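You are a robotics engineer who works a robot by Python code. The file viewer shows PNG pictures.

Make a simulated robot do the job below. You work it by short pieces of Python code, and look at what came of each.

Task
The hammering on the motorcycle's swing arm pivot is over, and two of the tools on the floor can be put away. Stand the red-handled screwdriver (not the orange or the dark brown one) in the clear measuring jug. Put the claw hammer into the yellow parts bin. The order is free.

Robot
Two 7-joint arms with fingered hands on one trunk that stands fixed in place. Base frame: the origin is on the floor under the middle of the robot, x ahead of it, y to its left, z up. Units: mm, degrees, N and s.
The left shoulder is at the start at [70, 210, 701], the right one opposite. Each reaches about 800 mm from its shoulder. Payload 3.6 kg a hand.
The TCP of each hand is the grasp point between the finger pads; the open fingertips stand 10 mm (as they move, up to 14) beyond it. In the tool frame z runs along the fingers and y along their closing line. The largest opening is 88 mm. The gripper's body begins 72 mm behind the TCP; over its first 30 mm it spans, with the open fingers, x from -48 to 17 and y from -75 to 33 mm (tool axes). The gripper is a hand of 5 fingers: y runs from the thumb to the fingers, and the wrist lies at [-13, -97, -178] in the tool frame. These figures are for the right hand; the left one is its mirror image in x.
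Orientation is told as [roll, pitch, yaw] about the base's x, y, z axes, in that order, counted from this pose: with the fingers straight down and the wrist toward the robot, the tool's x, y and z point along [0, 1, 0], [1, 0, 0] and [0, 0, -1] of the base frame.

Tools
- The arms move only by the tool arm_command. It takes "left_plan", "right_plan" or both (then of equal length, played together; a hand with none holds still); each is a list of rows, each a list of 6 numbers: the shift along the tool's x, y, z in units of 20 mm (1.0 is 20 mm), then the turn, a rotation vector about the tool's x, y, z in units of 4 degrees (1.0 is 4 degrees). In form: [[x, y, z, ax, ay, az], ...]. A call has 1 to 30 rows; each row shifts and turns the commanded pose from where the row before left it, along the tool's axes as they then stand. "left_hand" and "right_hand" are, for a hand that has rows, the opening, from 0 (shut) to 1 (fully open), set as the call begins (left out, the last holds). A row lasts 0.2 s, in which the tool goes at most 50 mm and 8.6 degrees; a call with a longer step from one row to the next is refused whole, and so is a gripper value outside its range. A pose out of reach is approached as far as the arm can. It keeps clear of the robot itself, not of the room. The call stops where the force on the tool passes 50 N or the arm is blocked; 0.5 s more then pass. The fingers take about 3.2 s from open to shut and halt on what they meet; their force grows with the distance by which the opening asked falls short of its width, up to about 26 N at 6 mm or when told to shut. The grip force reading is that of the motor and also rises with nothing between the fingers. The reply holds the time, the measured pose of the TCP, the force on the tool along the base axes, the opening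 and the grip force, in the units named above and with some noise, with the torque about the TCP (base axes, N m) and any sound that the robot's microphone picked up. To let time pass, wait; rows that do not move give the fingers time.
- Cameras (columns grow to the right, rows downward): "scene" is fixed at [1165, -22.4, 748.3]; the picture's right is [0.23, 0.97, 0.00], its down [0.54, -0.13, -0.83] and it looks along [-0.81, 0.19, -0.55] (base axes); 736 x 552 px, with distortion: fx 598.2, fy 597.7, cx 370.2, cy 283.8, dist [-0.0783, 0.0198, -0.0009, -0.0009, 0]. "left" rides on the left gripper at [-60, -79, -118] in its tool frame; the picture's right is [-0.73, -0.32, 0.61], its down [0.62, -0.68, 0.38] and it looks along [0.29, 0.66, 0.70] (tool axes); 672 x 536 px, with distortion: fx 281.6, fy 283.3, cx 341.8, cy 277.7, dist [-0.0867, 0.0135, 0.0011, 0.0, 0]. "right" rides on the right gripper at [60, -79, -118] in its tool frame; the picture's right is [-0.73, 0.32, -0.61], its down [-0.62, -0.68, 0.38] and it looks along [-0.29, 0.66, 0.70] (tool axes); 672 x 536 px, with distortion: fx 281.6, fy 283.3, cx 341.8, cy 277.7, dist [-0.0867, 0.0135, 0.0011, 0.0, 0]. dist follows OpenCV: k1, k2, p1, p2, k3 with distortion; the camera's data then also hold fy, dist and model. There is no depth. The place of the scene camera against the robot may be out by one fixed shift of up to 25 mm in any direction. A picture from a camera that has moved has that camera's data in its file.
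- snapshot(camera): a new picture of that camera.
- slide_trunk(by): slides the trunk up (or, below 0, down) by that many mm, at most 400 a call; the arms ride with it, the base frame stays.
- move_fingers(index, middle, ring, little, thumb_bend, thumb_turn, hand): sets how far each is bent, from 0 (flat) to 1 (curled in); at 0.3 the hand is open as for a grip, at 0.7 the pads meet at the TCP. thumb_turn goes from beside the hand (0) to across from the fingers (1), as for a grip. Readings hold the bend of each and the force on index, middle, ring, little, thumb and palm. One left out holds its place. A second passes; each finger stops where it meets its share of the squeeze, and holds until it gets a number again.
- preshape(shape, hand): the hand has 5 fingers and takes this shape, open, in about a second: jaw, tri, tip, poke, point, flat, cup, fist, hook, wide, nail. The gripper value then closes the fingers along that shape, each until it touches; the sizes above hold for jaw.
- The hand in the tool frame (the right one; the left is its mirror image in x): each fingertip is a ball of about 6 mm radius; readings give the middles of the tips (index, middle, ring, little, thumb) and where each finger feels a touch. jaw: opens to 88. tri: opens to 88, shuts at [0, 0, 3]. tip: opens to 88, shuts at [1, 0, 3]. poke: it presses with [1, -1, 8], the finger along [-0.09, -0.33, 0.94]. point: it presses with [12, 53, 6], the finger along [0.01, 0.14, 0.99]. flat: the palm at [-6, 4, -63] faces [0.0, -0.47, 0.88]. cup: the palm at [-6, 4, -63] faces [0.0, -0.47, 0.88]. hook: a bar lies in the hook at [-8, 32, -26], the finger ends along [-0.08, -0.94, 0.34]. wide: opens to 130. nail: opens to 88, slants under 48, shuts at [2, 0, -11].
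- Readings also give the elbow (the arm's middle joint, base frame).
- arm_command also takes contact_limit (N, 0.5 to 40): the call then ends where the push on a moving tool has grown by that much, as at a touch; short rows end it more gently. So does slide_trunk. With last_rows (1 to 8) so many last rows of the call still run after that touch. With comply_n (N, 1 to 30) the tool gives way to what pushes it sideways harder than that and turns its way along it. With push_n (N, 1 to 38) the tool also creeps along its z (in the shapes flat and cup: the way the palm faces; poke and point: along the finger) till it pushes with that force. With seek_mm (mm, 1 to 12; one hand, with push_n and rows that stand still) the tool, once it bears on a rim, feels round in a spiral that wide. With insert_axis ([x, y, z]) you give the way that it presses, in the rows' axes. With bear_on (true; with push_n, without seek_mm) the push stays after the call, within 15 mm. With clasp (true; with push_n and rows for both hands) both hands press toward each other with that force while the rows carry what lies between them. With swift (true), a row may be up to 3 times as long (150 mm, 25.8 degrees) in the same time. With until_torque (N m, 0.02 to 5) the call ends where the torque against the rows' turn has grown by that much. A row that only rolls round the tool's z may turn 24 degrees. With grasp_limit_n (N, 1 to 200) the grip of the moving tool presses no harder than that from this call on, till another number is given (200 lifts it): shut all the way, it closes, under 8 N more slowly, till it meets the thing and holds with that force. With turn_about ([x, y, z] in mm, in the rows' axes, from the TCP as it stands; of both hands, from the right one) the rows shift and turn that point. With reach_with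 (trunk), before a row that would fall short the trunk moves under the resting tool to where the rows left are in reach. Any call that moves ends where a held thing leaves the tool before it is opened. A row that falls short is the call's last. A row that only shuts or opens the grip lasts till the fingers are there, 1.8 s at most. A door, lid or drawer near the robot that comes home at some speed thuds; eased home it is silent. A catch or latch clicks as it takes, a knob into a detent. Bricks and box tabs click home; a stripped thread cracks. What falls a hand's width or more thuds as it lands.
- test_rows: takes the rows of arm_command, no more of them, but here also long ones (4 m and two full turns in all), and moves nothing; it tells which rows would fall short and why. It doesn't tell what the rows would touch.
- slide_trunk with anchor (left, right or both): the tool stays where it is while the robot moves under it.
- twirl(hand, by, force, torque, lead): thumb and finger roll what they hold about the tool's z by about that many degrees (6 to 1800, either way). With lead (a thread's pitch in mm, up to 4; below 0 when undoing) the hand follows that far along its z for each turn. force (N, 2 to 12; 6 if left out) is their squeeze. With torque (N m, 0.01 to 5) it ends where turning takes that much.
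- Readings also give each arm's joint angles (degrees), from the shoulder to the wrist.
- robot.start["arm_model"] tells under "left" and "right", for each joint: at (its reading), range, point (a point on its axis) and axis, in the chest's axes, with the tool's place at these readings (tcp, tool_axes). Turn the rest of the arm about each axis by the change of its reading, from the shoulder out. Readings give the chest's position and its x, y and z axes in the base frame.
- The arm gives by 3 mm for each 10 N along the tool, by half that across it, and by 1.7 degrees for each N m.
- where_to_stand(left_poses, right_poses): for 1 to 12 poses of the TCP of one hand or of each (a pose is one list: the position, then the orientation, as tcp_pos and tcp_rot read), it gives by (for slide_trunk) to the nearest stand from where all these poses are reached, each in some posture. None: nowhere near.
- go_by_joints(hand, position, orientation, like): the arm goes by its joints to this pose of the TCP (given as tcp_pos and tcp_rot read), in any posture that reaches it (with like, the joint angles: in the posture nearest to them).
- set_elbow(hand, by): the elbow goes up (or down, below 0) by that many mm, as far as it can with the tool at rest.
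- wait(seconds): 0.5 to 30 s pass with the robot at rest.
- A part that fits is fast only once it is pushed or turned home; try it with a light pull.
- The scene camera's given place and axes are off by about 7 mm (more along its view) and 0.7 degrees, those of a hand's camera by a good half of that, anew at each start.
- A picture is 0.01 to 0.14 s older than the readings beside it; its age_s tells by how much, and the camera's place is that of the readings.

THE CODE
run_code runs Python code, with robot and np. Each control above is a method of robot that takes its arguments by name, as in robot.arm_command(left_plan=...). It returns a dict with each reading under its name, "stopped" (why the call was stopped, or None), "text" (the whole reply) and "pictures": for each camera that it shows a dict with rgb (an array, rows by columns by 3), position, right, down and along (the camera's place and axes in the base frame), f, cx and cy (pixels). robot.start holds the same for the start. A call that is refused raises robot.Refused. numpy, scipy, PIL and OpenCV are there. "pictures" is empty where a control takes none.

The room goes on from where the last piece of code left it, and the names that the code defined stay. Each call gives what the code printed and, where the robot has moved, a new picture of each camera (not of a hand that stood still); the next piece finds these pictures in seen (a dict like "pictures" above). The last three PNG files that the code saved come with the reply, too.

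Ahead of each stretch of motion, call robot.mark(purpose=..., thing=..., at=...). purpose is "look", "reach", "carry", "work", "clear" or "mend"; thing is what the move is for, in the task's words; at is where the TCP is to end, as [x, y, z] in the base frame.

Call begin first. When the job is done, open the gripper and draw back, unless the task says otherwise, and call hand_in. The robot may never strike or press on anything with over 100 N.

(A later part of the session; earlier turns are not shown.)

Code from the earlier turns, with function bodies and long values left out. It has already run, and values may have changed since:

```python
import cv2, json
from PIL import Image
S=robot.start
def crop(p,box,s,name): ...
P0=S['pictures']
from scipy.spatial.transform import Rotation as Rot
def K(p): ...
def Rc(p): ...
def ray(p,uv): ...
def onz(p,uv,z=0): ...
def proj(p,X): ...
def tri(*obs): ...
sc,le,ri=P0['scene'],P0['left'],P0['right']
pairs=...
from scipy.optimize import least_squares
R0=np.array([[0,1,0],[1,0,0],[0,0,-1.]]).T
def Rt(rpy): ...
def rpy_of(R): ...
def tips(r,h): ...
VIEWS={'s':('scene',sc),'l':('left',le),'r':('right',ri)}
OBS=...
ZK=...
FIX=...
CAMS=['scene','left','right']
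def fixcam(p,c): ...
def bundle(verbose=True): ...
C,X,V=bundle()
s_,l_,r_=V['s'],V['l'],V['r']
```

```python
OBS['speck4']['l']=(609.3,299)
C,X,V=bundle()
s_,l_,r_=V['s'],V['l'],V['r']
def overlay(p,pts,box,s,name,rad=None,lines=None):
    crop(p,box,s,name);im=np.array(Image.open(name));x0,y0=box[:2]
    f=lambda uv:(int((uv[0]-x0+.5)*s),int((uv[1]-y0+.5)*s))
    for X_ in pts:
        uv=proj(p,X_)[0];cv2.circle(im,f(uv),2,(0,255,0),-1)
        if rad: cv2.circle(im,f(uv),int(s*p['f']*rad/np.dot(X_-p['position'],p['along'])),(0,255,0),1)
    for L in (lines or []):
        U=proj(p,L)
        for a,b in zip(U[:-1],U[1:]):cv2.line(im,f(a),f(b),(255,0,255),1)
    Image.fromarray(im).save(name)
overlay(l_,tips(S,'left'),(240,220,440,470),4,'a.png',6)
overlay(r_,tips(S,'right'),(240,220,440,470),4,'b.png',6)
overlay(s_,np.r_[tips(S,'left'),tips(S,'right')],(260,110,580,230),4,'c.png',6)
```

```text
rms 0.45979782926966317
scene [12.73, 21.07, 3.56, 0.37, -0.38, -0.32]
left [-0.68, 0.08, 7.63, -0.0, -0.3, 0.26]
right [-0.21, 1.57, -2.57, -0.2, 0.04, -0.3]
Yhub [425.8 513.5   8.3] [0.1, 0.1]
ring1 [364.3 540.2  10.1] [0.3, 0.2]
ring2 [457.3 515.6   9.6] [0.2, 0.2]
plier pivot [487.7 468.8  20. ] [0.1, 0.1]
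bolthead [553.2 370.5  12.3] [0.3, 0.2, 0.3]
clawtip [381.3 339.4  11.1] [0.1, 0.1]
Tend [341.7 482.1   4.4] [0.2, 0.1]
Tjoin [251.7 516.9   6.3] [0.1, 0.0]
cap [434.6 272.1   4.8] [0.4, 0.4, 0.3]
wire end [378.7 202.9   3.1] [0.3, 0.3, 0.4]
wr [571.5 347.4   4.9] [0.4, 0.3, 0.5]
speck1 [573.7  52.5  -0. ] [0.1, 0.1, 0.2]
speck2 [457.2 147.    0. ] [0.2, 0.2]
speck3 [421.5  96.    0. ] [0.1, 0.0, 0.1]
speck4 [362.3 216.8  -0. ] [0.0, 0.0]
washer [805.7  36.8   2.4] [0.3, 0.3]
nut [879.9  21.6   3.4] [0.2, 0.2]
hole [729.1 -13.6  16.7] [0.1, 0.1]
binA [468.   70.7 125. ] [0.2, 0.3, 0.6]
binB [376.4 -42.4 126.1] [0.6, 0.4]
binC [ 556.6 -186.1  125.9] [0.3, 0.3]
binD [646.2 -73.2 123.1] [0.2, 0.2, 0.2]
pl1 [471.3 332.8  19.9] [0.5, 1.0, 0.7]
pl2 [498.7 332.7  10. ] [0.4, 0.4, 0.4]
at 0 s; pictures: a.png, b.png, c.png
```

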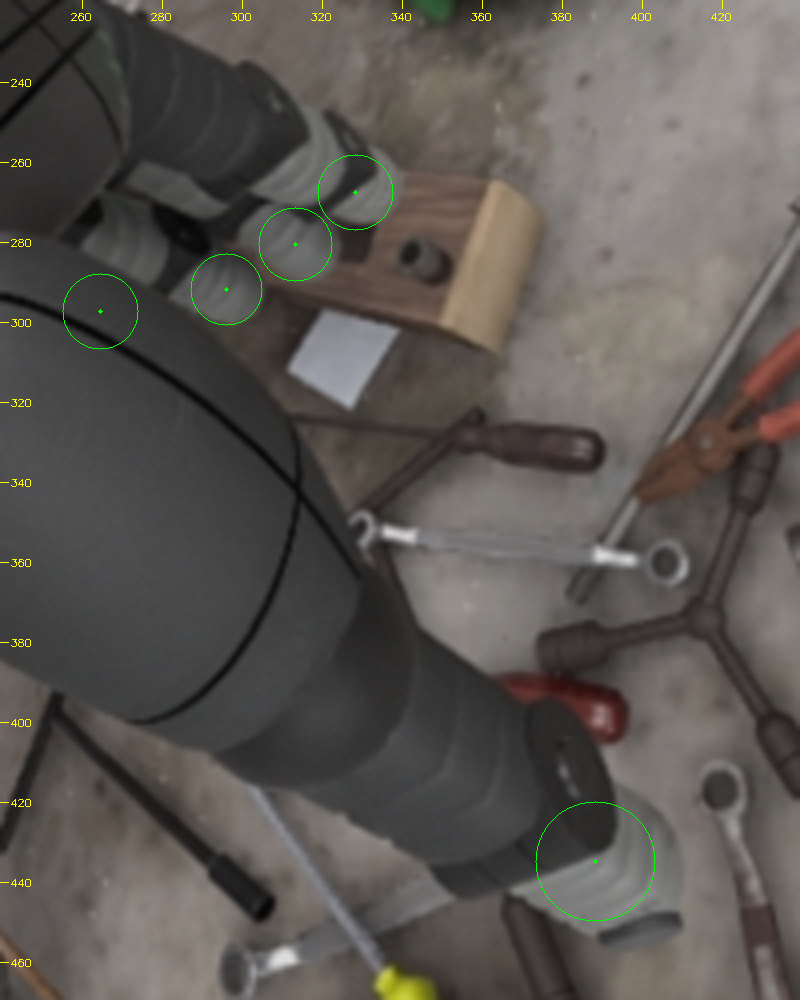

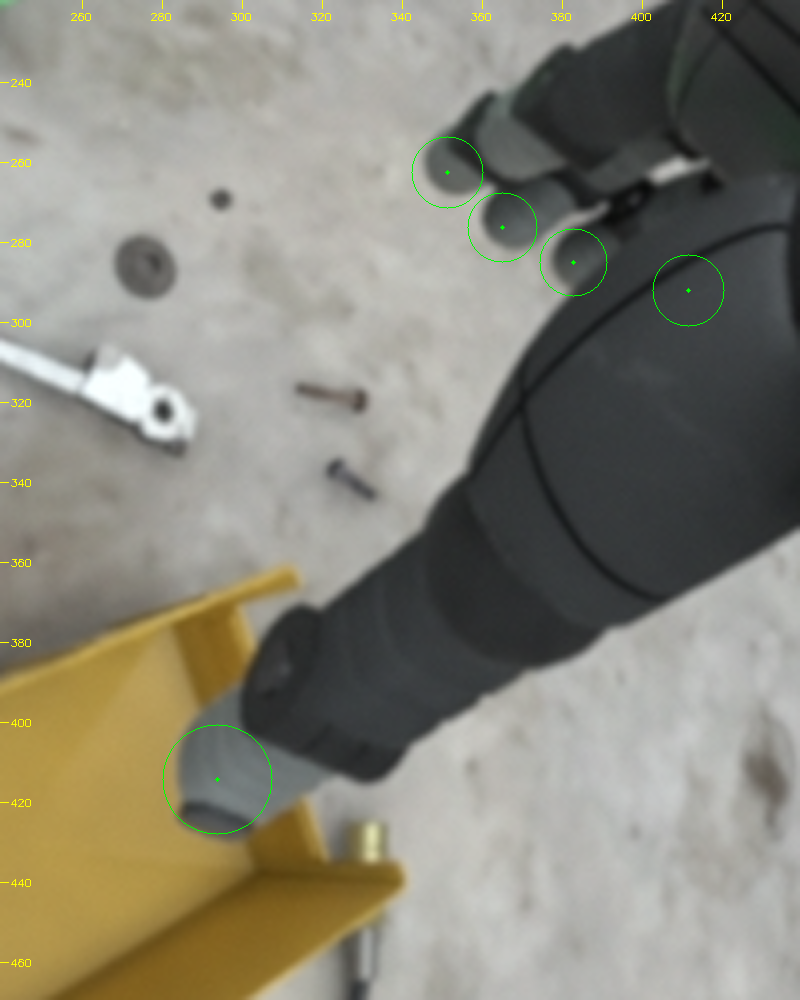

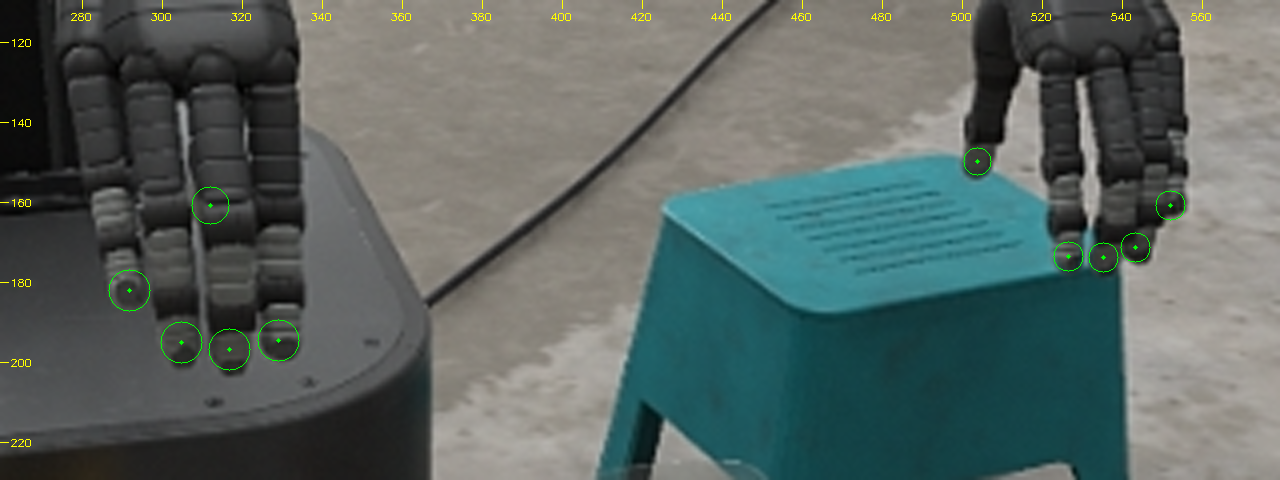

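```python
for k,(a,b) in pairs.items():
    if k not in OBS: print(k,*tri((s_,a),(l_,b)))
print('ham end',onz(s_,(469.5,277),14),'head mid',tri((s_,(498,358)),(l_,(473.5,343.5))))
print('red',onz(s_,(578,349),10),onz(s_,(627,358.5),13),onz(s_,(670,369),18))
print('jug base',[onz(s_,u,3) for u in [(403,298),(449,298),(426,285),(427,309)]])
for z in (120,130,140,150,160):print(z,[onz(s_,u,z) for u in [(400.5,238),(459,239),(429,253.5),(428,225)]],[onz(l_,u,z) for u in [(600,490),(615,459),(650,445),(603,530)]])
print('stool feet',[onz(s_,u,0) for u in [(455,279),(469,277),(441,272),(542,258),(530,260),(409,242)]])
print('base',[onz(s_,u,0) for u in [(200,325),(330,315),(362,300)]])
def top(p,z,name,xr=(0,800),yr=(-250,900),s=1.):
    xs=np.arange(xr[1],xr[0],-1/s);ys=np.arange(yr[1],yr[0],-1/s)
    G=np.stack([*np.meshgrid(xs,ys,indexing='ij'),np.full((len(xs),len(ys)),z)],-1).reshape(-1,3)
    c=(G-np.array(p['position']))@Rc(p);n=c[:,:2]/c[:,2:];r2=(n**2).sum(1);k1,k2,p1,p2,_=p['dist'];d=1+k1*r2+k2*r2*r2
    u=p['f']*(n[:,0]*d+2*p1*n[:,0]*n[:,1]+p2*(r2+2*n[:,0]**2))+p['cx'];v=p['fy']*(n[:,1]*d+p1*(r2+2*n[:,1]**2)+2*p2*n[:,0]*n[:,1])+p['cy']
    u[c[:,2]<=0]=-10
    im=cv2.remap(p['rgb'],u.reshape(len(xs),-1).astype('f4'),v.reshape(len(xs),-1).astype('f4'),cv2.INTER_CUBIC)
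    st=100 if s<1.5 else (50 if s<3 else 20)
    for x in range(int(np.ceil(xr[0]/st))*st,xr[1],st):
        for y in range(int(np.ceil(yr[0]/st))*st,yr[1],st):
            cv2.circle(im,(int((yr[1]-y)*s),int((xr[1]-x)*s)),1,(0,255,255),-1)
            cv2.putText(im,str(y),(int((yr[1]-y)*s)-10,10),0,.35,(255,255,0),1)
        cv2.putText(im,str(x),(2,int((xr[1]-x)*s)+4),0,.35,(255,255,0),1)
    if name:Image.fromarray(im).save(name)
    return im
top(s_,10,'a.png');top(l_,10,'b.png');crop(le,(0,0,400,300),3,'c.png')
```

```text
hamface [424.2 462.4  14.3] [1.1 1.1]
grip start [284.7 422.6  21.8] [0.8 0.8]
redend [409.7 566.6   9.5] [0.5 0.5]
brownend [521.1 519.8   7.2] [0.2 0.2]
Ysock [454.5 587.9  13.1] [0.7 0.7]
yellowneck [365.8 717.4  24.6] [1. 1.]
ham end [129.3 451.8  14. ] head mid (array([412. , 401. ,  21.1]), array([0.6, 0.6]))
red [410.1 566.8  10. ] [460.1 641.   13. ] [510.1 697.8  18. ]
jug base [array([161.2, 289.5,   3. ]), array([182.9, 385.9,   3. ]), array([123.3, 352.7,   3. ]), array([211.4, 327.7,   3. ])]
120 [array([107.6, 295. , 120. ]), array([138.5, 414.5, 120. ]), array([182.9, 334.3, 120. ]), array([ 63.3, 369.5, 120. ])] [array([210.7, 376.8, 120. ]), array([225.2, 350.3, 120. ]), array([223.3, 320.5, 120. ]), array([186.7, 394.8, 120. ])]
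130 [array([125.1, 289.9, 130. ]), array([155.5, 407.5, 130. ]), array([199.2, 328.6, 130. ]), array([ 81.6, 363.3, 130. ])] [array([212.2, 376.4, 130. ]), array([226.4, 350.6, 130. ]), array([224.5, 321.6, 130. ]), array([188.9, 393.8, 130. ])]
140 [array([142.7, 284.9, 140. ]), array([172.6, 400.5, 140. ]), array([215.6, 322.9, 140. ]), array([ 99.9, 357. , 140. ])] [array([213.7, 375.9, 140. ]), array([227.5, 350.9, 140. ]), array([225.6, 322.7, 140. ]), array([191. , 392.9, 140. ])]
150 [array([160.3, 279.9, 150. ]), array([189.6, 393.5, 150. ]), array([231.9, 317.2, 150. ]), array([118.2, 350.7, 150. ])] [array([215.2, 375.5, 150. ]), array([228.6, 351.2, 150. ]), array([226.8, 323.8, 150. ]), array([193.2, 391.9, 150. ])]
160 [array([177.8, 274.8, 160. ]), array([206.7, 386.5, 160. ]), array([248.2, 311.5, 160. ]), array([136.5, 344.5, 160. ])] [array([216.7, 375. , 160. ]), array([229.7, 351.4, 160. ]), array([227.9, 324.9, 160. ]), array([195.3, 391. , 160. ])]
stool feet [array([109.5, 425.7,   0. ]), array([108.5, 459.7,   0. ]), array([ 74.1, 404.2,   0. ]), array([ 66.5, 662.6,   0. ]), array([ 68.9, 629.9,   0. ]), array([-78.4, 370.8,   0. ])]
base [array([ 161.2, -136. ,    0. ]), array([184.1, 127.2,   0. ]), array([145.2, 203.1,   0. ])]
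at 0 s; pictures: a.png, b.png, c.png
```

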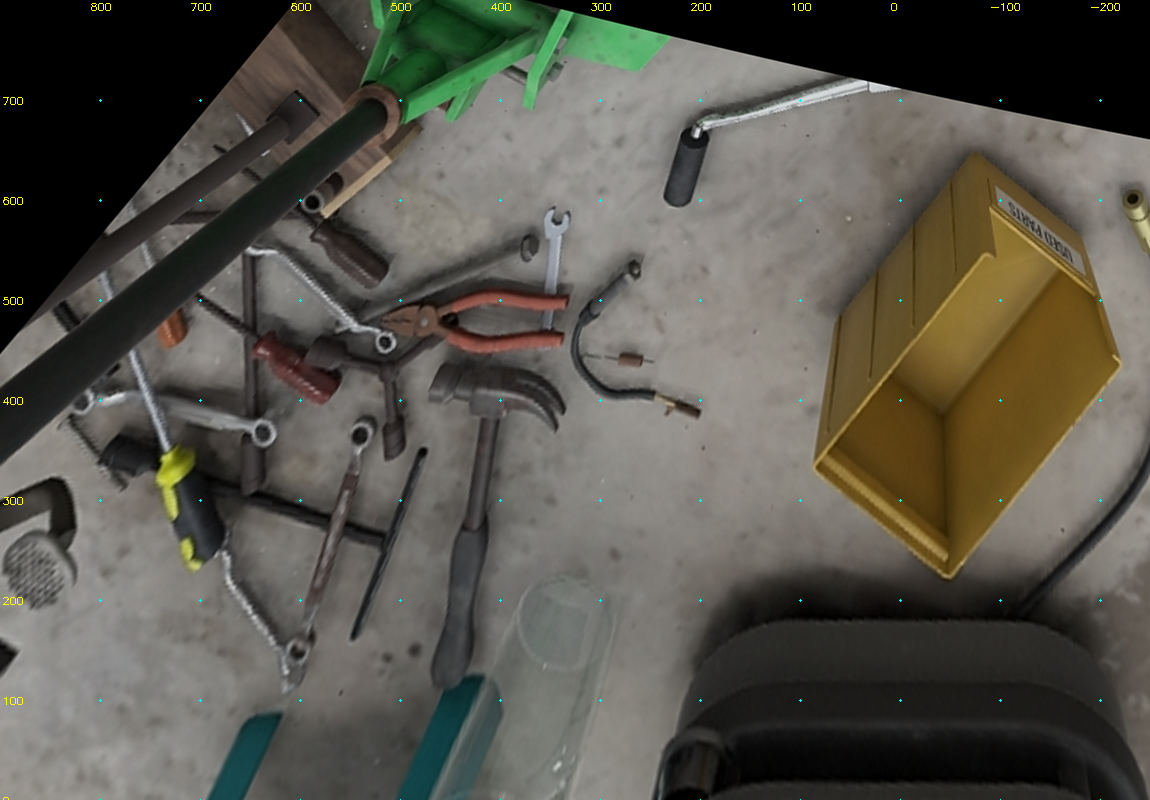

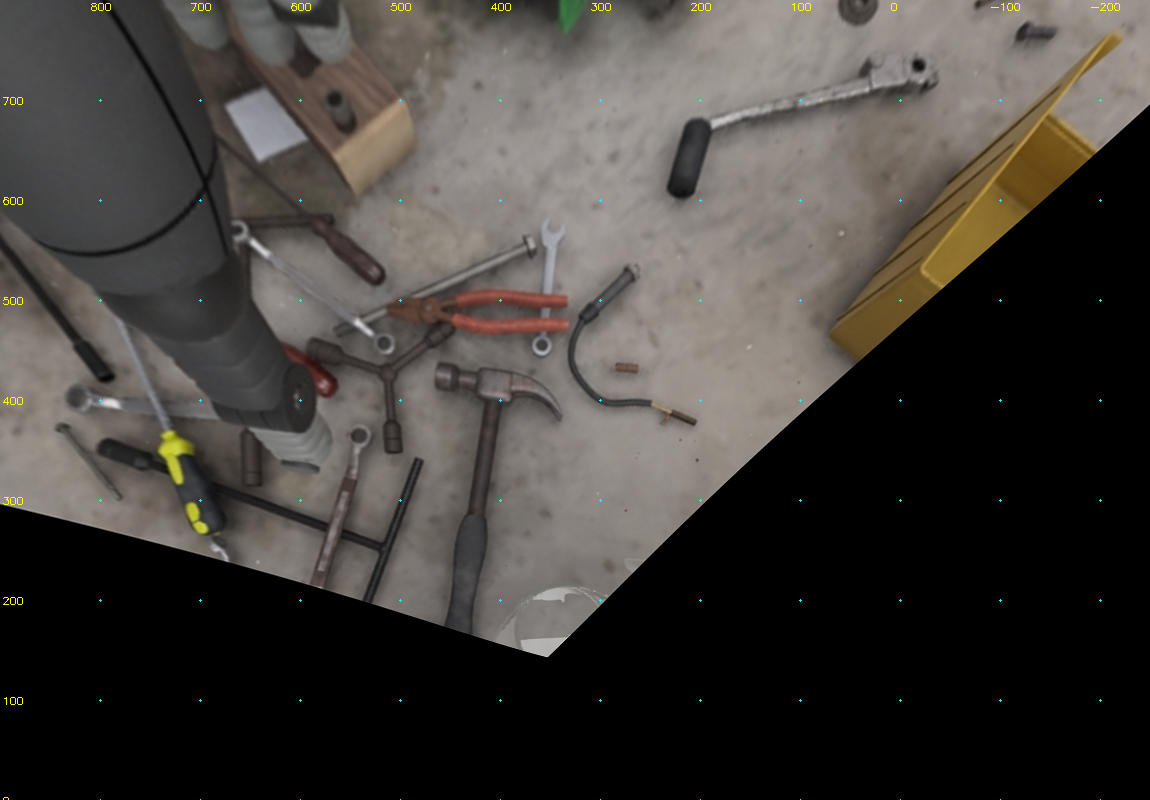

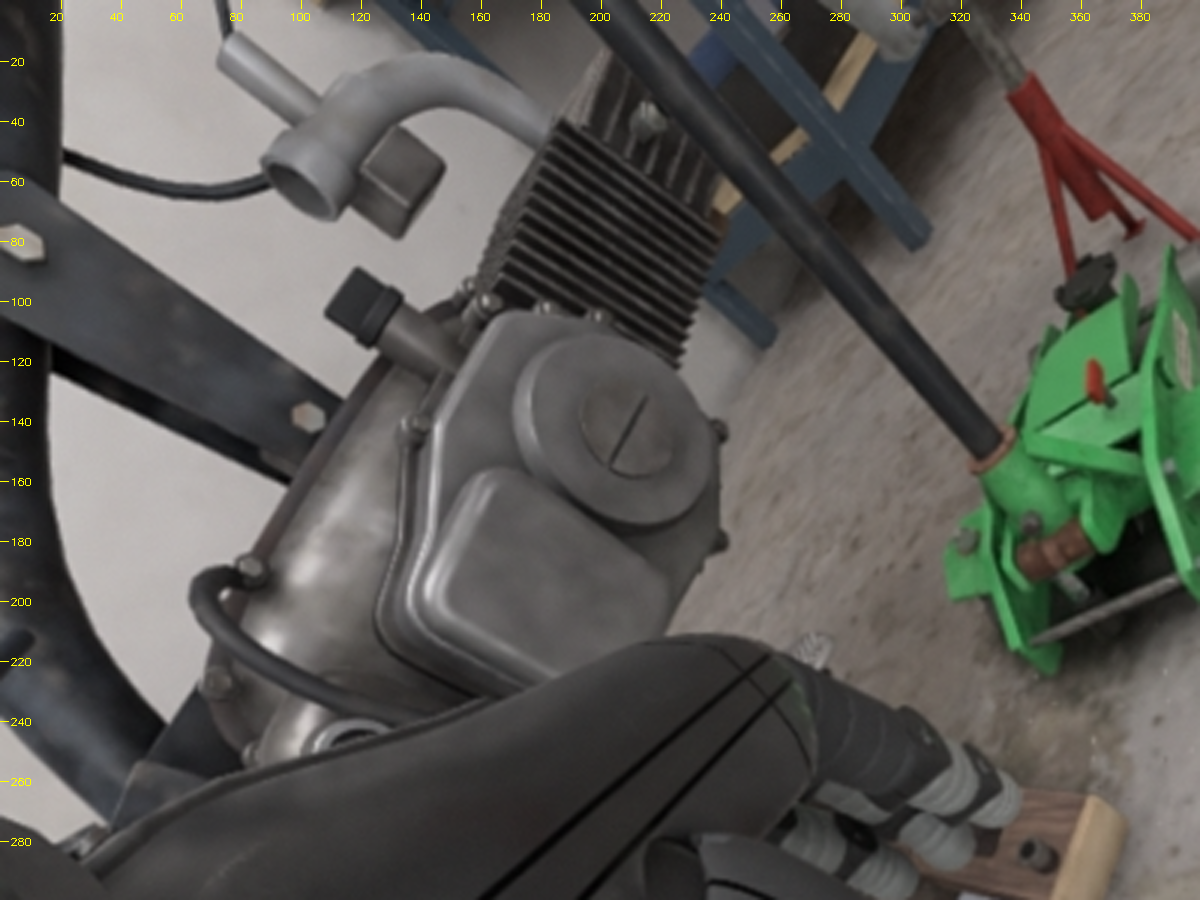

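```python
print('pedal',tri((s_,(655,281)),(l_,(270,216))))
for z in (200,250,300,350,400):
    a=onz(s_,(644,255),z);b=onz(s_,(712,275),z);c=onz(s_,(702,254),z);d=onz(s_,(672,247),z)
    print(z,a,proj(l_,a),b,proj(l_,b),c,proj(l_,c),proj(l_,d))
print('jack collar',tri((s_,(643,466)),(l_,(331,150)),(r_,(174,108))))
print('wheel floor',onz(l_,(243,490),0),onz(l_,(243,490),50),onz(l_,(200,420),100))
print('stand feet',onz(s_,(686,452),50),onz(r_,(42,38),50),onz(r_,(15,118),50),onz(l_,(328,281),50))
crop(sc,(600,160,736,320),7,'a.png');crop(ri,(0,0,300,240),4,'b.png');crop(le,(0,200,340,536),3,'c.png')
```

```text
pedal (array([621.6, 498.7, 305.2]), array([2.4, 2.4]))
200 [401.1 663.  200. ] [[277.2 428.3]] [486.7 740.  200. ] [[238.  396.3]] [421.1 771.2 200. ] [[230.6 445.2]] [[248.3 459.1]]
250 [474.4 599.2 250. ] [[269.1 350.6]] [551.9 668.9 250. ] [[233.7 332.8]] [492.5 697.1 250. ] [[225.9 375.6]] [[241.9 383.1]]
300 [547.7 535.4 300. ] [[261.6 268.1]] [617.1 597.8 300. ] [[230.3 264.2]] [563.9 623.1 300. ] [[222.1 299.5]] [[236.4 300.7]]
350 [621.  471.5 350. ] [[255.2 183.9]] [682.3 526.7 350. ] [[227.8 192.2]] [635.3 549.  350. ] [[219.7 219.2]] [[232.4 214.7]]
400 [694.3 407.7 400. ] [[250.1 101.9]] [747.5 455.6 400. ] [[226.5 118.9]] [706.7 475.  400. ] [[219.  137.8]] [[230.1 129.2]]
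jack collar (array([819.8, 379.9, 203.2]), array([0.9, 1.8, 2.2]))
wheel floor [ 414.5 1027.4    0. ] [399.2 958.6  50. ] [ 581.2 1032.9  100. ]
stand feet [709.3 573.5  50. ] [876.2 714.1  50. ] [705.3 572.5  50. ] [697.6 578.7  50. ]
at 0 s; pictures: a.png, b.png, c.png
```

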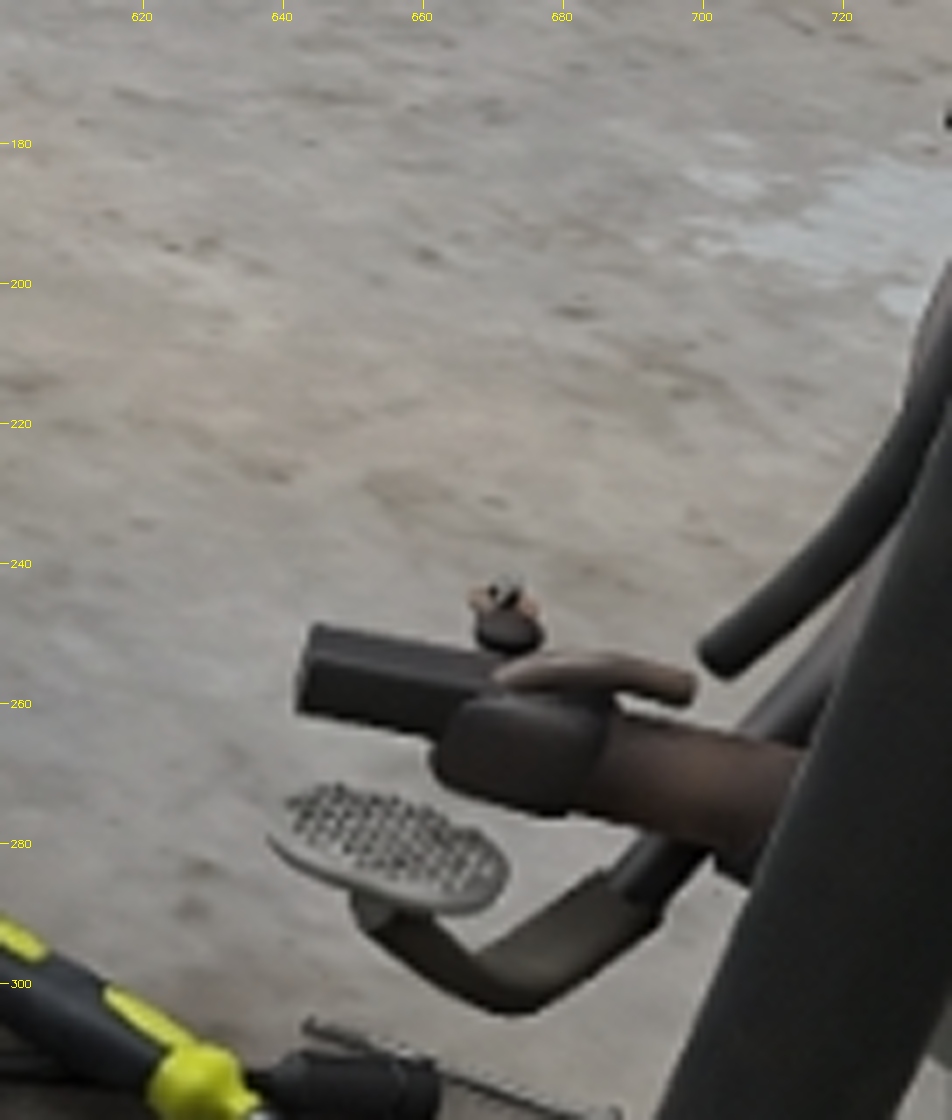

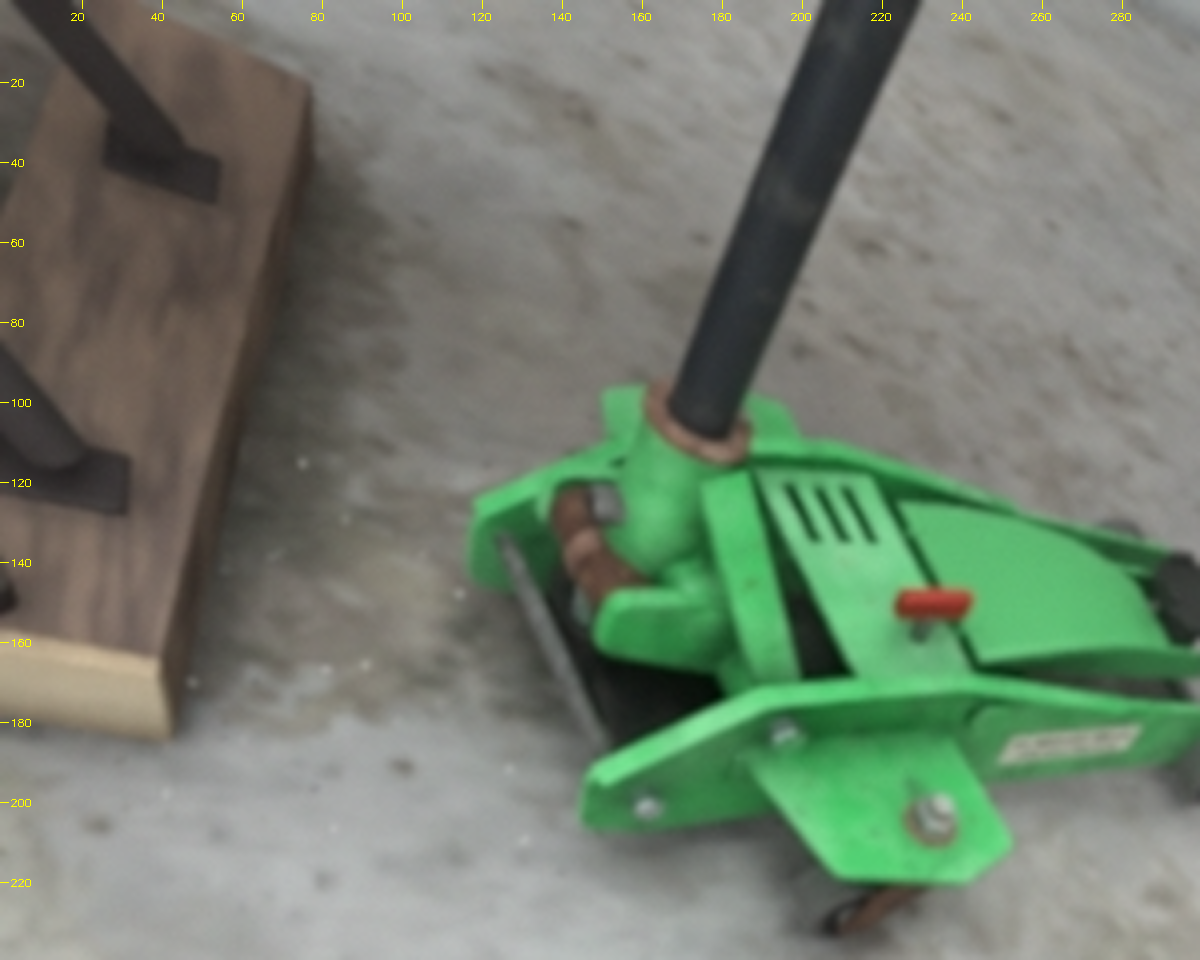

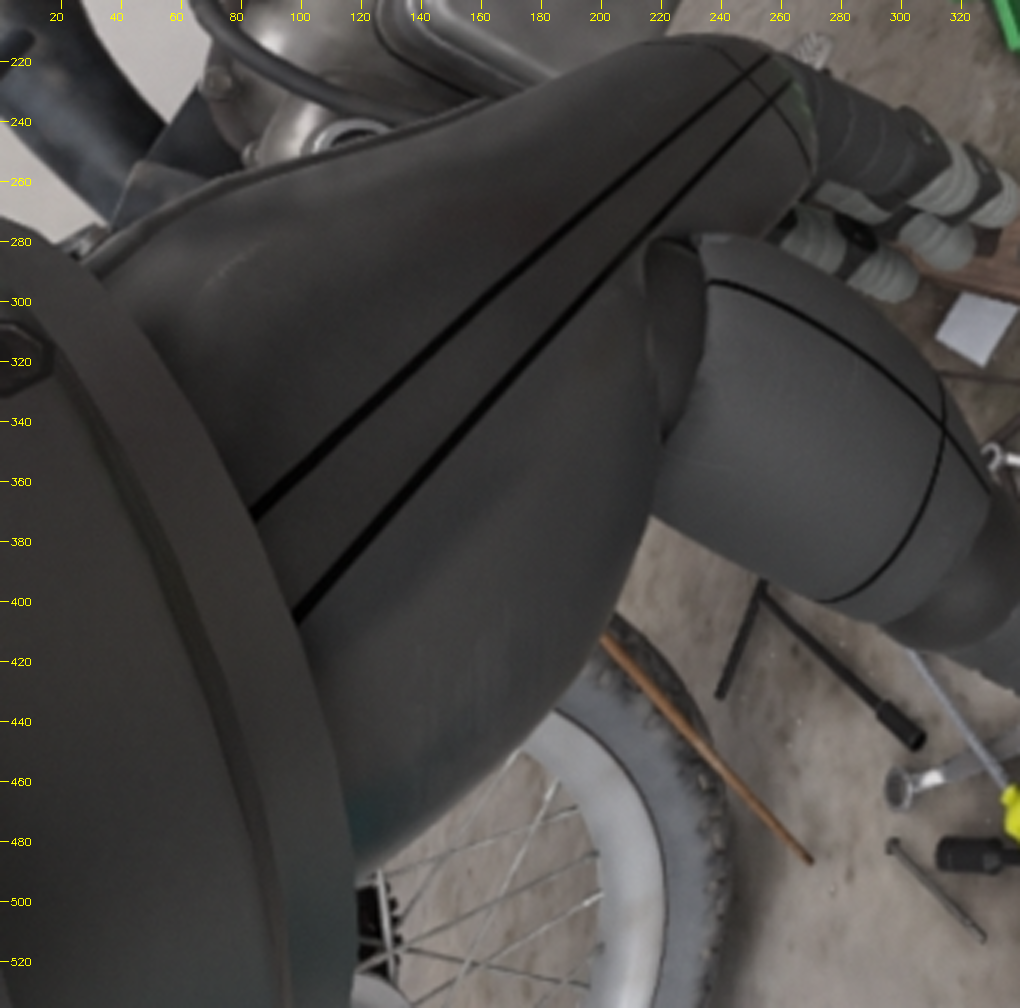

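```python
AM=S['arm_model']
def fk(h,q,cz=702.2):
    m=AM[h];R=np.eye(3);t=np.zeros(3);pts=[]
    for i in range(7):
        p=np.array(m['point'][i]);Ri=Rot.from_rotvec(np.array(m['axis'][i])*np.radians(q[i]-m['at'][i])).as_matrix()
        pts.append(R@p+t);t=t+R@(p-Ri@p);R=R@Ri
    o=np.array([1.1,1.4,cz])
    return R@np.array(m['tcp'])+t+o,R@np.array(m['tool_axes']).T,np.array(pts)+o
def ik(h,P,R,q0,cz,w=0.02):
    rg=np.array(AM[h]['range']);q0=np.clip(q0,rg[:,0]+3.1,rg[:,1]-3.1)
    def f(q):
        p,r,_=fk(h,q,cz);return np.r_[p-P,200*Rot.from_matrix(r@R.T).as_rotvec(),w*(q-q0)]
    s=least_squares(f,q0,bounds=(rg[:,0]+3,rg[:,1]-3),max_nfev=60);return s.x,np.linalg.norm(s.fun[:6])
def U(az,el=0): a,e=np.radians([az,el]);return np.array([np.cos(a)*np.cos(e),np.sin(a)*np.cos(e),np.sin(e)])
def RX(a): return Rot.from_euler('x',a,degrees=True).as_matrix()
def RY(a): return Rot.from_euler('y',a,degrees=True).as_matrix()
def ori(yaw,tilt=0,lean=0): return Rt([0,0,yaw])@RY(tilt)@RX(lean)
print(np.round(ori(0,20),2).tolist(),np.round(ori(0,0,15)@[13,-97,-178]))
for z in (190,210,230):print(z,[onz(s_,u,z) for u in [(425,160),(500,148),(540,177),(460,188)]])
for z in (250,280,300):print('base',z,[onz(s_,u,z) for u in [(135,212),(170,229),(340,211),(367,192),(343,146)]])
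qL=np.array(S['left_joint angles'])
for cz in (470,520,560):
    print('cz',cz)
    for nm,P,R in [('ham',[347,412,15],ori(-100)),('ham lean',[347,412,15],ori(-100,0,10)),('bin front',[530,-70,60],ori(-129,-30)),('bin back',[490,-40,45],ori(51,-17)),('sd10',[446,616,12],ori(-37,10)),('sd20',[446,616,12],ori(-37,20)),('sd30',[446,616,12],ori(-37,30))]+[('jug%d'%y,[172,338,160],ori(y,-50)) for y in (30,0,-30,-60,-90,-120)]:
        q,e=ik('left',np.array(P),R,qL,cz);pts=fk('left',q,cz)[2];print(nm,round(e,1),q,pts[3],pts[5])
```

```text
[[0.0, 1.0, 0.0], [0.94, 0.0, 0.34], [0.34, 0.0, -0.94]] [-48.  13. 197.]
190 [array([-136.9,  420.8,  190. ]), array([-177.2,  634.1,  190. ]), array([ 17.8, 649.8, 190. ]), array([ 38.3, 447.1, 190. ])]
210 [array([-88.1, 404.8, 210. ]), array([-127. ,  610.1,  210. ]), array([ 60.8, 625.2, 210. ]), array([ 80.5, 430.1, 210. ])]
230 [array([-39.4, 388.7, 230. ]), array([-76.7, 586.2, 230. ]), array([103.8, 600.7, 230. ]), array([122.8, 413. , 230. ])]
base 250 [array([ 134.3, -215.2,  250. ]), array([ 217.5, -148.2,  250. ]), array([214.4, 149.4, 250. ]), array([144.7, 214.6, 250. ]), array([-113.3,  215.6,  250. ])]
base 280 [array([ 199.6, -202.5,  280. ]), array([ 277.6, -139.7,  280. ]), array([274.7, 139.3, 280. ]), array([209.3, 200.4, 280. ]), array([-32.5, 201.3, 280. ])]
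base 300 [array([ 243.1, -194. ,  300. ]), array([ 317.7, -134. ,  300. ]), array([314.9, 132.5, 300. ]), array([252.4, 191. , 300. ]), array([ 21.3, 191.8, 300. ])]
cz 470
ham 0.0 [  58.8   71.7 -105.3   75.7  -43.4   57.7   55.2] [170.9 493.  401.1] [376.1 505.2 192.9]
ham lean 0.0 [  61.4   74.2 -106.3   85.5  -59.5   49.7   69.9] [162.6 498.2 411.5] [370.5 473.3 207. ]
bin front 76.8 [  74.5  -16.1 -138.8   19.7  161.   -78.   -95.6] [342.6 107.  372.6] [578.9 -16.5 251.9]
bin back 0.1 [  79.3   -7.  -129.3   80.3   50.6  -78.   165.1] [362.7 150.9 396.9] [379.4 -74.9 211.5]
sd10 1.7 [ 46.8  54.  -98.8  12.4  -3.2  56.6  62.1] [215.3 441.9 328.8] [356.5 657.4 190. ]
sd20 0.1 [ 44.9  67.5 -93.8  42.   -1.1  33.9  51.9] [170.3 482.9 367.9] [339.1 635.  183.5]
sd30 0.0 [ 33.9  71.6 -80.3  53.6   7.8  21.2  33.4] [143.1 492.7 371.2] [321.7 611.9 172.3]
jug30 0.0 [  72.7  137.1 -143.8  132.4   38.1   22.5   66.3] [-140.7  432.   511.3] [ 16.  414.6 264.8]
jug0 0.0 [  37.1  114.6 -114.4  122.    30.9   41.3   70.8] [ -2.6 500.3 546.3] [ 75.2 482.3 264.7]
jug-30 0.0 [ 18.5 108.1 -86.2 113.8   1.7  50.5  89.1] [ 49.9 511.  535.8] [160.3 511.4 264.7]
jug-60 0.0 [ 22.1  99.3 -73.8 109.3 -30.2  65.8 106.7] [ 68.9 517.6 494.6] [248.5 494.  264.8]
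jug-90 0.0 [-60.9 137.5 -16.3 109.8  -2.6  60.7  67.8] [275.9 423.4 554.4] [316.3 434.8 264.8]
jug-120 3.7 [-63.  137.7  -0.3 115.7 -33.6  62.7  83.3] [284.8 416.9 548.4] [343.5 350.9 269.4]
cz 520
ham 0.0 [  55.8   63.5 -111.    64.5  -34.    55.4   45.9] [197.1 473.1 422.2] [376.1 505.2 192.9]
ham lean 0.0 [  62.8   66.  -118.    75.7  -47.    43.3   59.4] [195.4 480.3 441.4] [370.5 473.3 207. ]
bin front 88.9 [  67.   -17.7 -135.5   11.5  155.   -78.   -98.9] [324.9  97.8 390.3] [566.5 -10.4 265.4]
bin back 0.1 [  67.2   -5.9 -124.2   70.3   40.1  -78.   159.8] [342.3 155.1 388.6] [379.4 -74.9 211.5]
sd10 20.7 [ 40.5  50.4 -89.6  11.2  -5.9  50.3  58.4] [211.6 428.5 355.7] [346.7 635.3 198.8]
sd20 3.8 [ 38.9  50.  -93.2  11.7   6.2  46.1  46.5] [206.4 426.9 349.4] [337.5 630.7 185.2]
sd30 0.1 [ 31.9  59.7 -80.3  34.6  11.5  28.9  28.6] [169.  460.9 371.3] [321.7 611.9 172.4]
jug30 0.0 [  28.3   99.7 -126.2  124.2   83.    59.9   32.4] [ 41.  516.8 537.9] [ 16.  414.6 264.7]
jug0 0.0 [  33.7  103.5 -116.8  114.3   41.2   44.3   60.2] [ 32.8 514.7 552.5] [ 75.2 482.3 264.8]
jug-30 0.0 [ 21.7  99.3 -92.  106.3   1.8  49.2  86.2] [ 61.  517.8 540. ] [160.3 511.4 264.8]
jug-60 0.0 [ 31.2  91.5 -86.5 102.  -32.1  64.2 104.1] [ 82.  517.9 504.2] [248.6 494.  264.8]
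jug-90 17.7 [-63.  114.2  -0.1 107.2 -30.8  61.3  90.4] [194.6 490.3 552.4] [303.8 437.5 286. ]
jug-120 38.2 [-63.  130.5   0.  116.7 138.5 -57.4 -94. ] [260.4 443.4 586. ] [324.4 364.2 311.6]
cz 560
ham 0.0 [  50.6   55.9 -112.2   52.4  -26.7   56.5   38.7] [213.2 449.4 429.6] [376.1 505.1 192.9]
ham lean 0.0 [  58.2   59.  -120.4   65.8  -36.8   41.6   50.5] [214.5 460.7 454.3] [370.5 473.3 207. ]
bin front 101.6 [ 59.9 -15.7 -94.2  11.2 110.3 -76.2 -97.7] [317.3  99.7 414.8] [552.6  -5.6 276.3]
bin back 0.1 [  52.9   -4.4 -110.2   59.9   23.5  -78.   150. ] [306.  160.1 369.7] [379.4 -74.9 211.5]
sd10 38.2 [ 36.8  47.8 -87.   11.2  -4.   44.8  54.8] [207.5 418.6 380.2] [338.8 616.1 208.6]
sd20 22.6 [ 34.8  47.  -86.2  11.2   4.5  40.8  42.6] [203.  415.4 373.2] [330.  609.7 195. ]
sd30 10.1 [ 32.1  45.9 -83.5  11.3  14.9  37.5  27. ] [197.1 411.  364.6] [318.7 600.9 178. ]
jug30 0.0 [  11.2   90.4 -111.5  116.7   86.9   64.9   32. ] [ 64.1 517.4 534.5] [ 16.  414.6 264.7]
jug0 0.0 [  22.6   94.6 -110.2  107.2   48.7   48.3   53.9] [ 61.3 518.4 554.9] [ 75.2 482.3 264.7]
jug-30 0.0 [ 23.7  92.2 -96.6  99.3   3.8  49.3  82.8] [ 73.5 518.1 544.2] [160.3 511.4 264.8]
jug-60 0.0 [ 36.8  85.3 -96.2  95.  -30.5  62.7  99.7] [ 99.6 513.8 515.9] [248.6 494.  264.8]
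jug-90 44.1 [-63.  108.9  -0.  108.  -36.6  56.5  91.6] [171.4 500.6 580.5] [283.7 442.2 316.6]
jug-120 65.8 [-63.  123.9   0.  117.  131.4 -54.2 -92.1] [235.3 464.9 613.1] [306.8 377.2 343.2]
at 0 s; pictures: none, as the robot has not moved
```

```python
print('bin bottom',[onz(s_,u,0) for u in [(241,521),(165,485.5),(322.5,419)]],onz(l_,(635,186),0),'inner',onz(s_,(253,389),3),onz(r_,(304,438),3))
print('lip',tri((s_,(229,490.5)),(l_,(622,48.5)),(r_,(299.5,370.5))),tri((s_,(158.5,455.8)),(r_,(321,435))))
a=top(l_,15,None,(110,470),(310,510),2.5);b=top(s_,15,None,(110,470),(310,510),2.5);Image.fromarray(np.hstack([a,b])).save('a.png')
a=top(l_,11,None,(350,600),(520,780),2.5);b=top(s_,11,None,(350,600),(520,780),2.5);Image.fromarray(np.hstack([a,b])).save('b.png')
def pose(P,R): return [float(v) for v in np.r_[P,rpy_of(R)]]
for cz in (480,510):
    for nm,P,R in [('bin %d %d'%(y,l),[485,-50,42],ori(y,-17,l)) for y in (43,51) for l in (5,10,15)]:
        q,e=ik('left',np.array(P),R,np.array([60,20,-110,70,60,-50,120]),cz);pts=fk('left',q,cz)[2];print(cz,nm,round(e,1),q,pts[3],pts[5])
PS=[pose([347,412,15],ori(-100,0,10)),pose([485,-50,42],ori(43,-17,12)),pose([485,-50,190],ori(43,-17,12)),pose([446,616,12],ori(-37,20)),pose([172,338,160],ori(-20,-50)),pose([172,338,320],ori(-20,-60))]
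print(robot.where_to_stand(left_poses=PS))
```

```text
bin bottom [array([641. , -75.8,   0. ]), array([ 556.3, -183.8,    0. ]), array([471.1,  66.5,   0. ])] [469.   65.5   0. ] inner [376.7 -41.9   3. ] [ 555.  -184.7    3. ]
lip (array([639.4, -84.1,  68.1]), array([1. , 4. , 3.2])) (array([ 560.6, -179.3,   69.6]), array([0.1, 0.1]))
480 bin 43 5 0.0 [  68.2    2.7 -114.6   82.5   34.7  -78.   149.3] [350.9 198.6 355.7] [380.6 -56.8 215.9]
480 bin 43 10 0.0 [  67.3    5.7 -111.4   83.4   35.9  -74.2  145.4] [349.8 214.3 352.8] [391.4 -44.2 222. ]
480 bin 43 15 0.0 [  67.5    8.1 -109.9   83.8   38.9  -69.6  142. ] [350.  226.5 354.2] [402.9 -31.5 226.6]
480 bin 51 5 0.0 [  72.7   -2.5 -121.    79.4   43.9  -78.   159.1] [356.8 172.5 375.9] [382.6 -71.2 215.9]
480 bin 51 10 0.0 [  67.3    3.3 -111.5   81.1   38.5  -78.   151.7] [349.5 201.4 352.4] [391.5 -57.2 222. ]
480 bin 51 15 0.0 [  66.9    6.2 -109.4   82.3   40.1  -73.8  148.7] [349.3 216.4 351.7] [401.1 -43.1 226.6]
510 bin 43 5 0.0 [  63.7    1.5 -114.6   76.7   31.4  -75.2  148.4] [340.1 192.2 364.4] [380.6 -56.8 215.9]
510 bin 43 10 0.0 [  64.     4.1 -112.7   77.9   33.7  -70.8  145.4] [341.6 205.6 366.1] [391.4 -44.2 222. ]
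510 bin 43 15 0.0 [  64.2    6.4 -111.1   78.4   36.8  -66.3  141.9] [342.3 217.7 367.7] [402.9 -31.5 226.6]
510 bin 51 5 0.0 [  64.8   -1.9 -116.5   73.5   36.6  -78.   155. ] [340.8 174.6 369.2] [382.6 -71.2 215.9]
510 bin 51 10 0.0 [  63.6    1.8 -112.4   75.5   36.1  -74.8  151.3] [340.2 193.2 364.5] [391.5 -57.2 222. ]
510 bin 51 15 0.0 [  63.6    4.5 -110.6   76.8   38.   -70.4  148.4] [341.2 207.5 365.3] [401.1 -43.1 226.6]
{'stopped': None, 'text': 'by: None', 'by': None, 'pictures': {}}
at 0 s; pictures: scene, a.png, b.png
```

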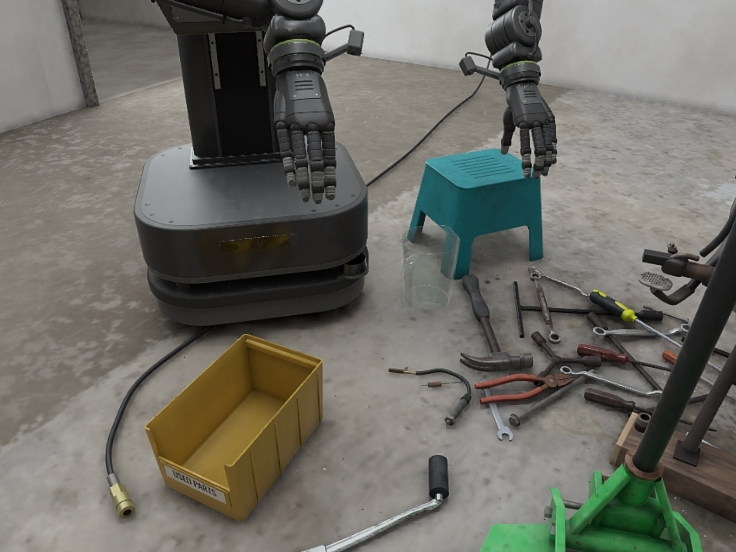

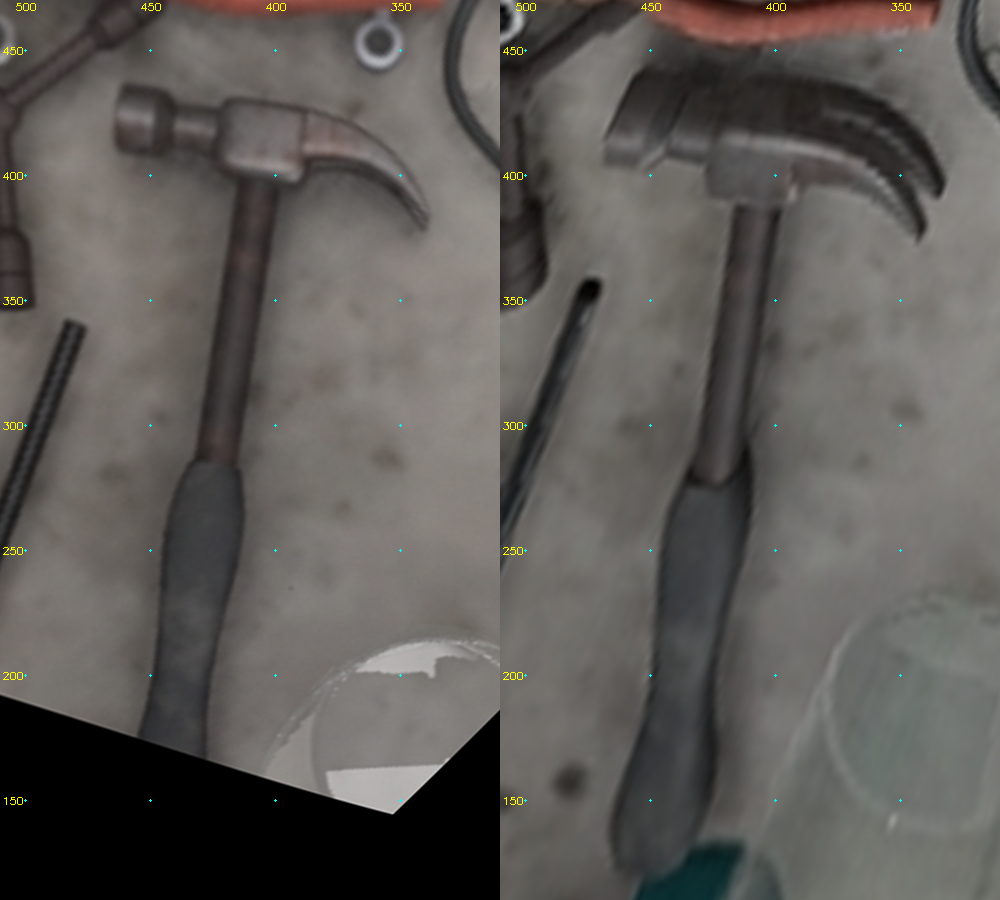

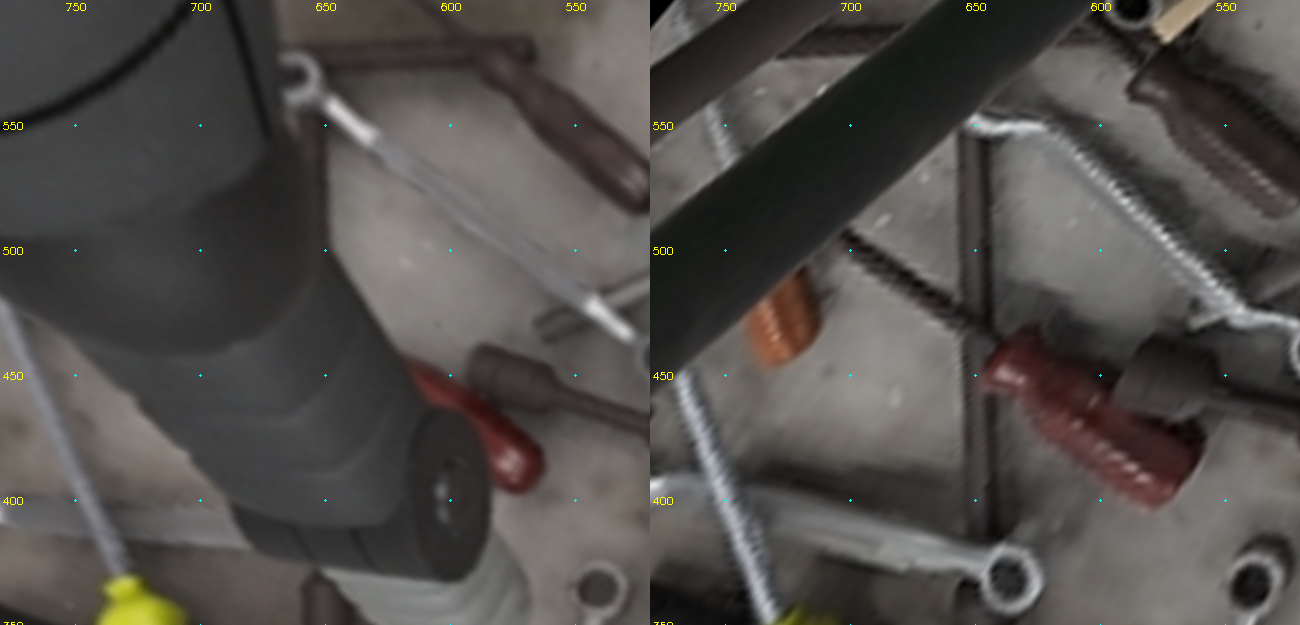

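```python
import time
t0=time.time()
for p in PS: print(np.array(p),robot.where_to_stand(left_poses=[p])['text'])
for t in (25,30,35): print(t,robot.where_to_stand(left_poses=[pose([446,616,12],ori(-39,t))])['text'])
print(time.time()-t0)
```

```text
[ 347.  412.   15.    0.   10. -100.] by: -200.0
[485.  -50.   42.  -17.4  11.5  39.4] by: -200.0
[485.  -50.  190.  -17.4  11.5  39.4] by: 0.0
[446. 616.  12.  20.   0. -37.] by: None
[172. 338. 160. -50.   0. -20.] by: -100.0
[172. 338. 320. -60.   0. -20.] by: 0.0
25 by: None
30 by: None
35 by: None
1.250828504562378
at 0 s; pictures: scene
```

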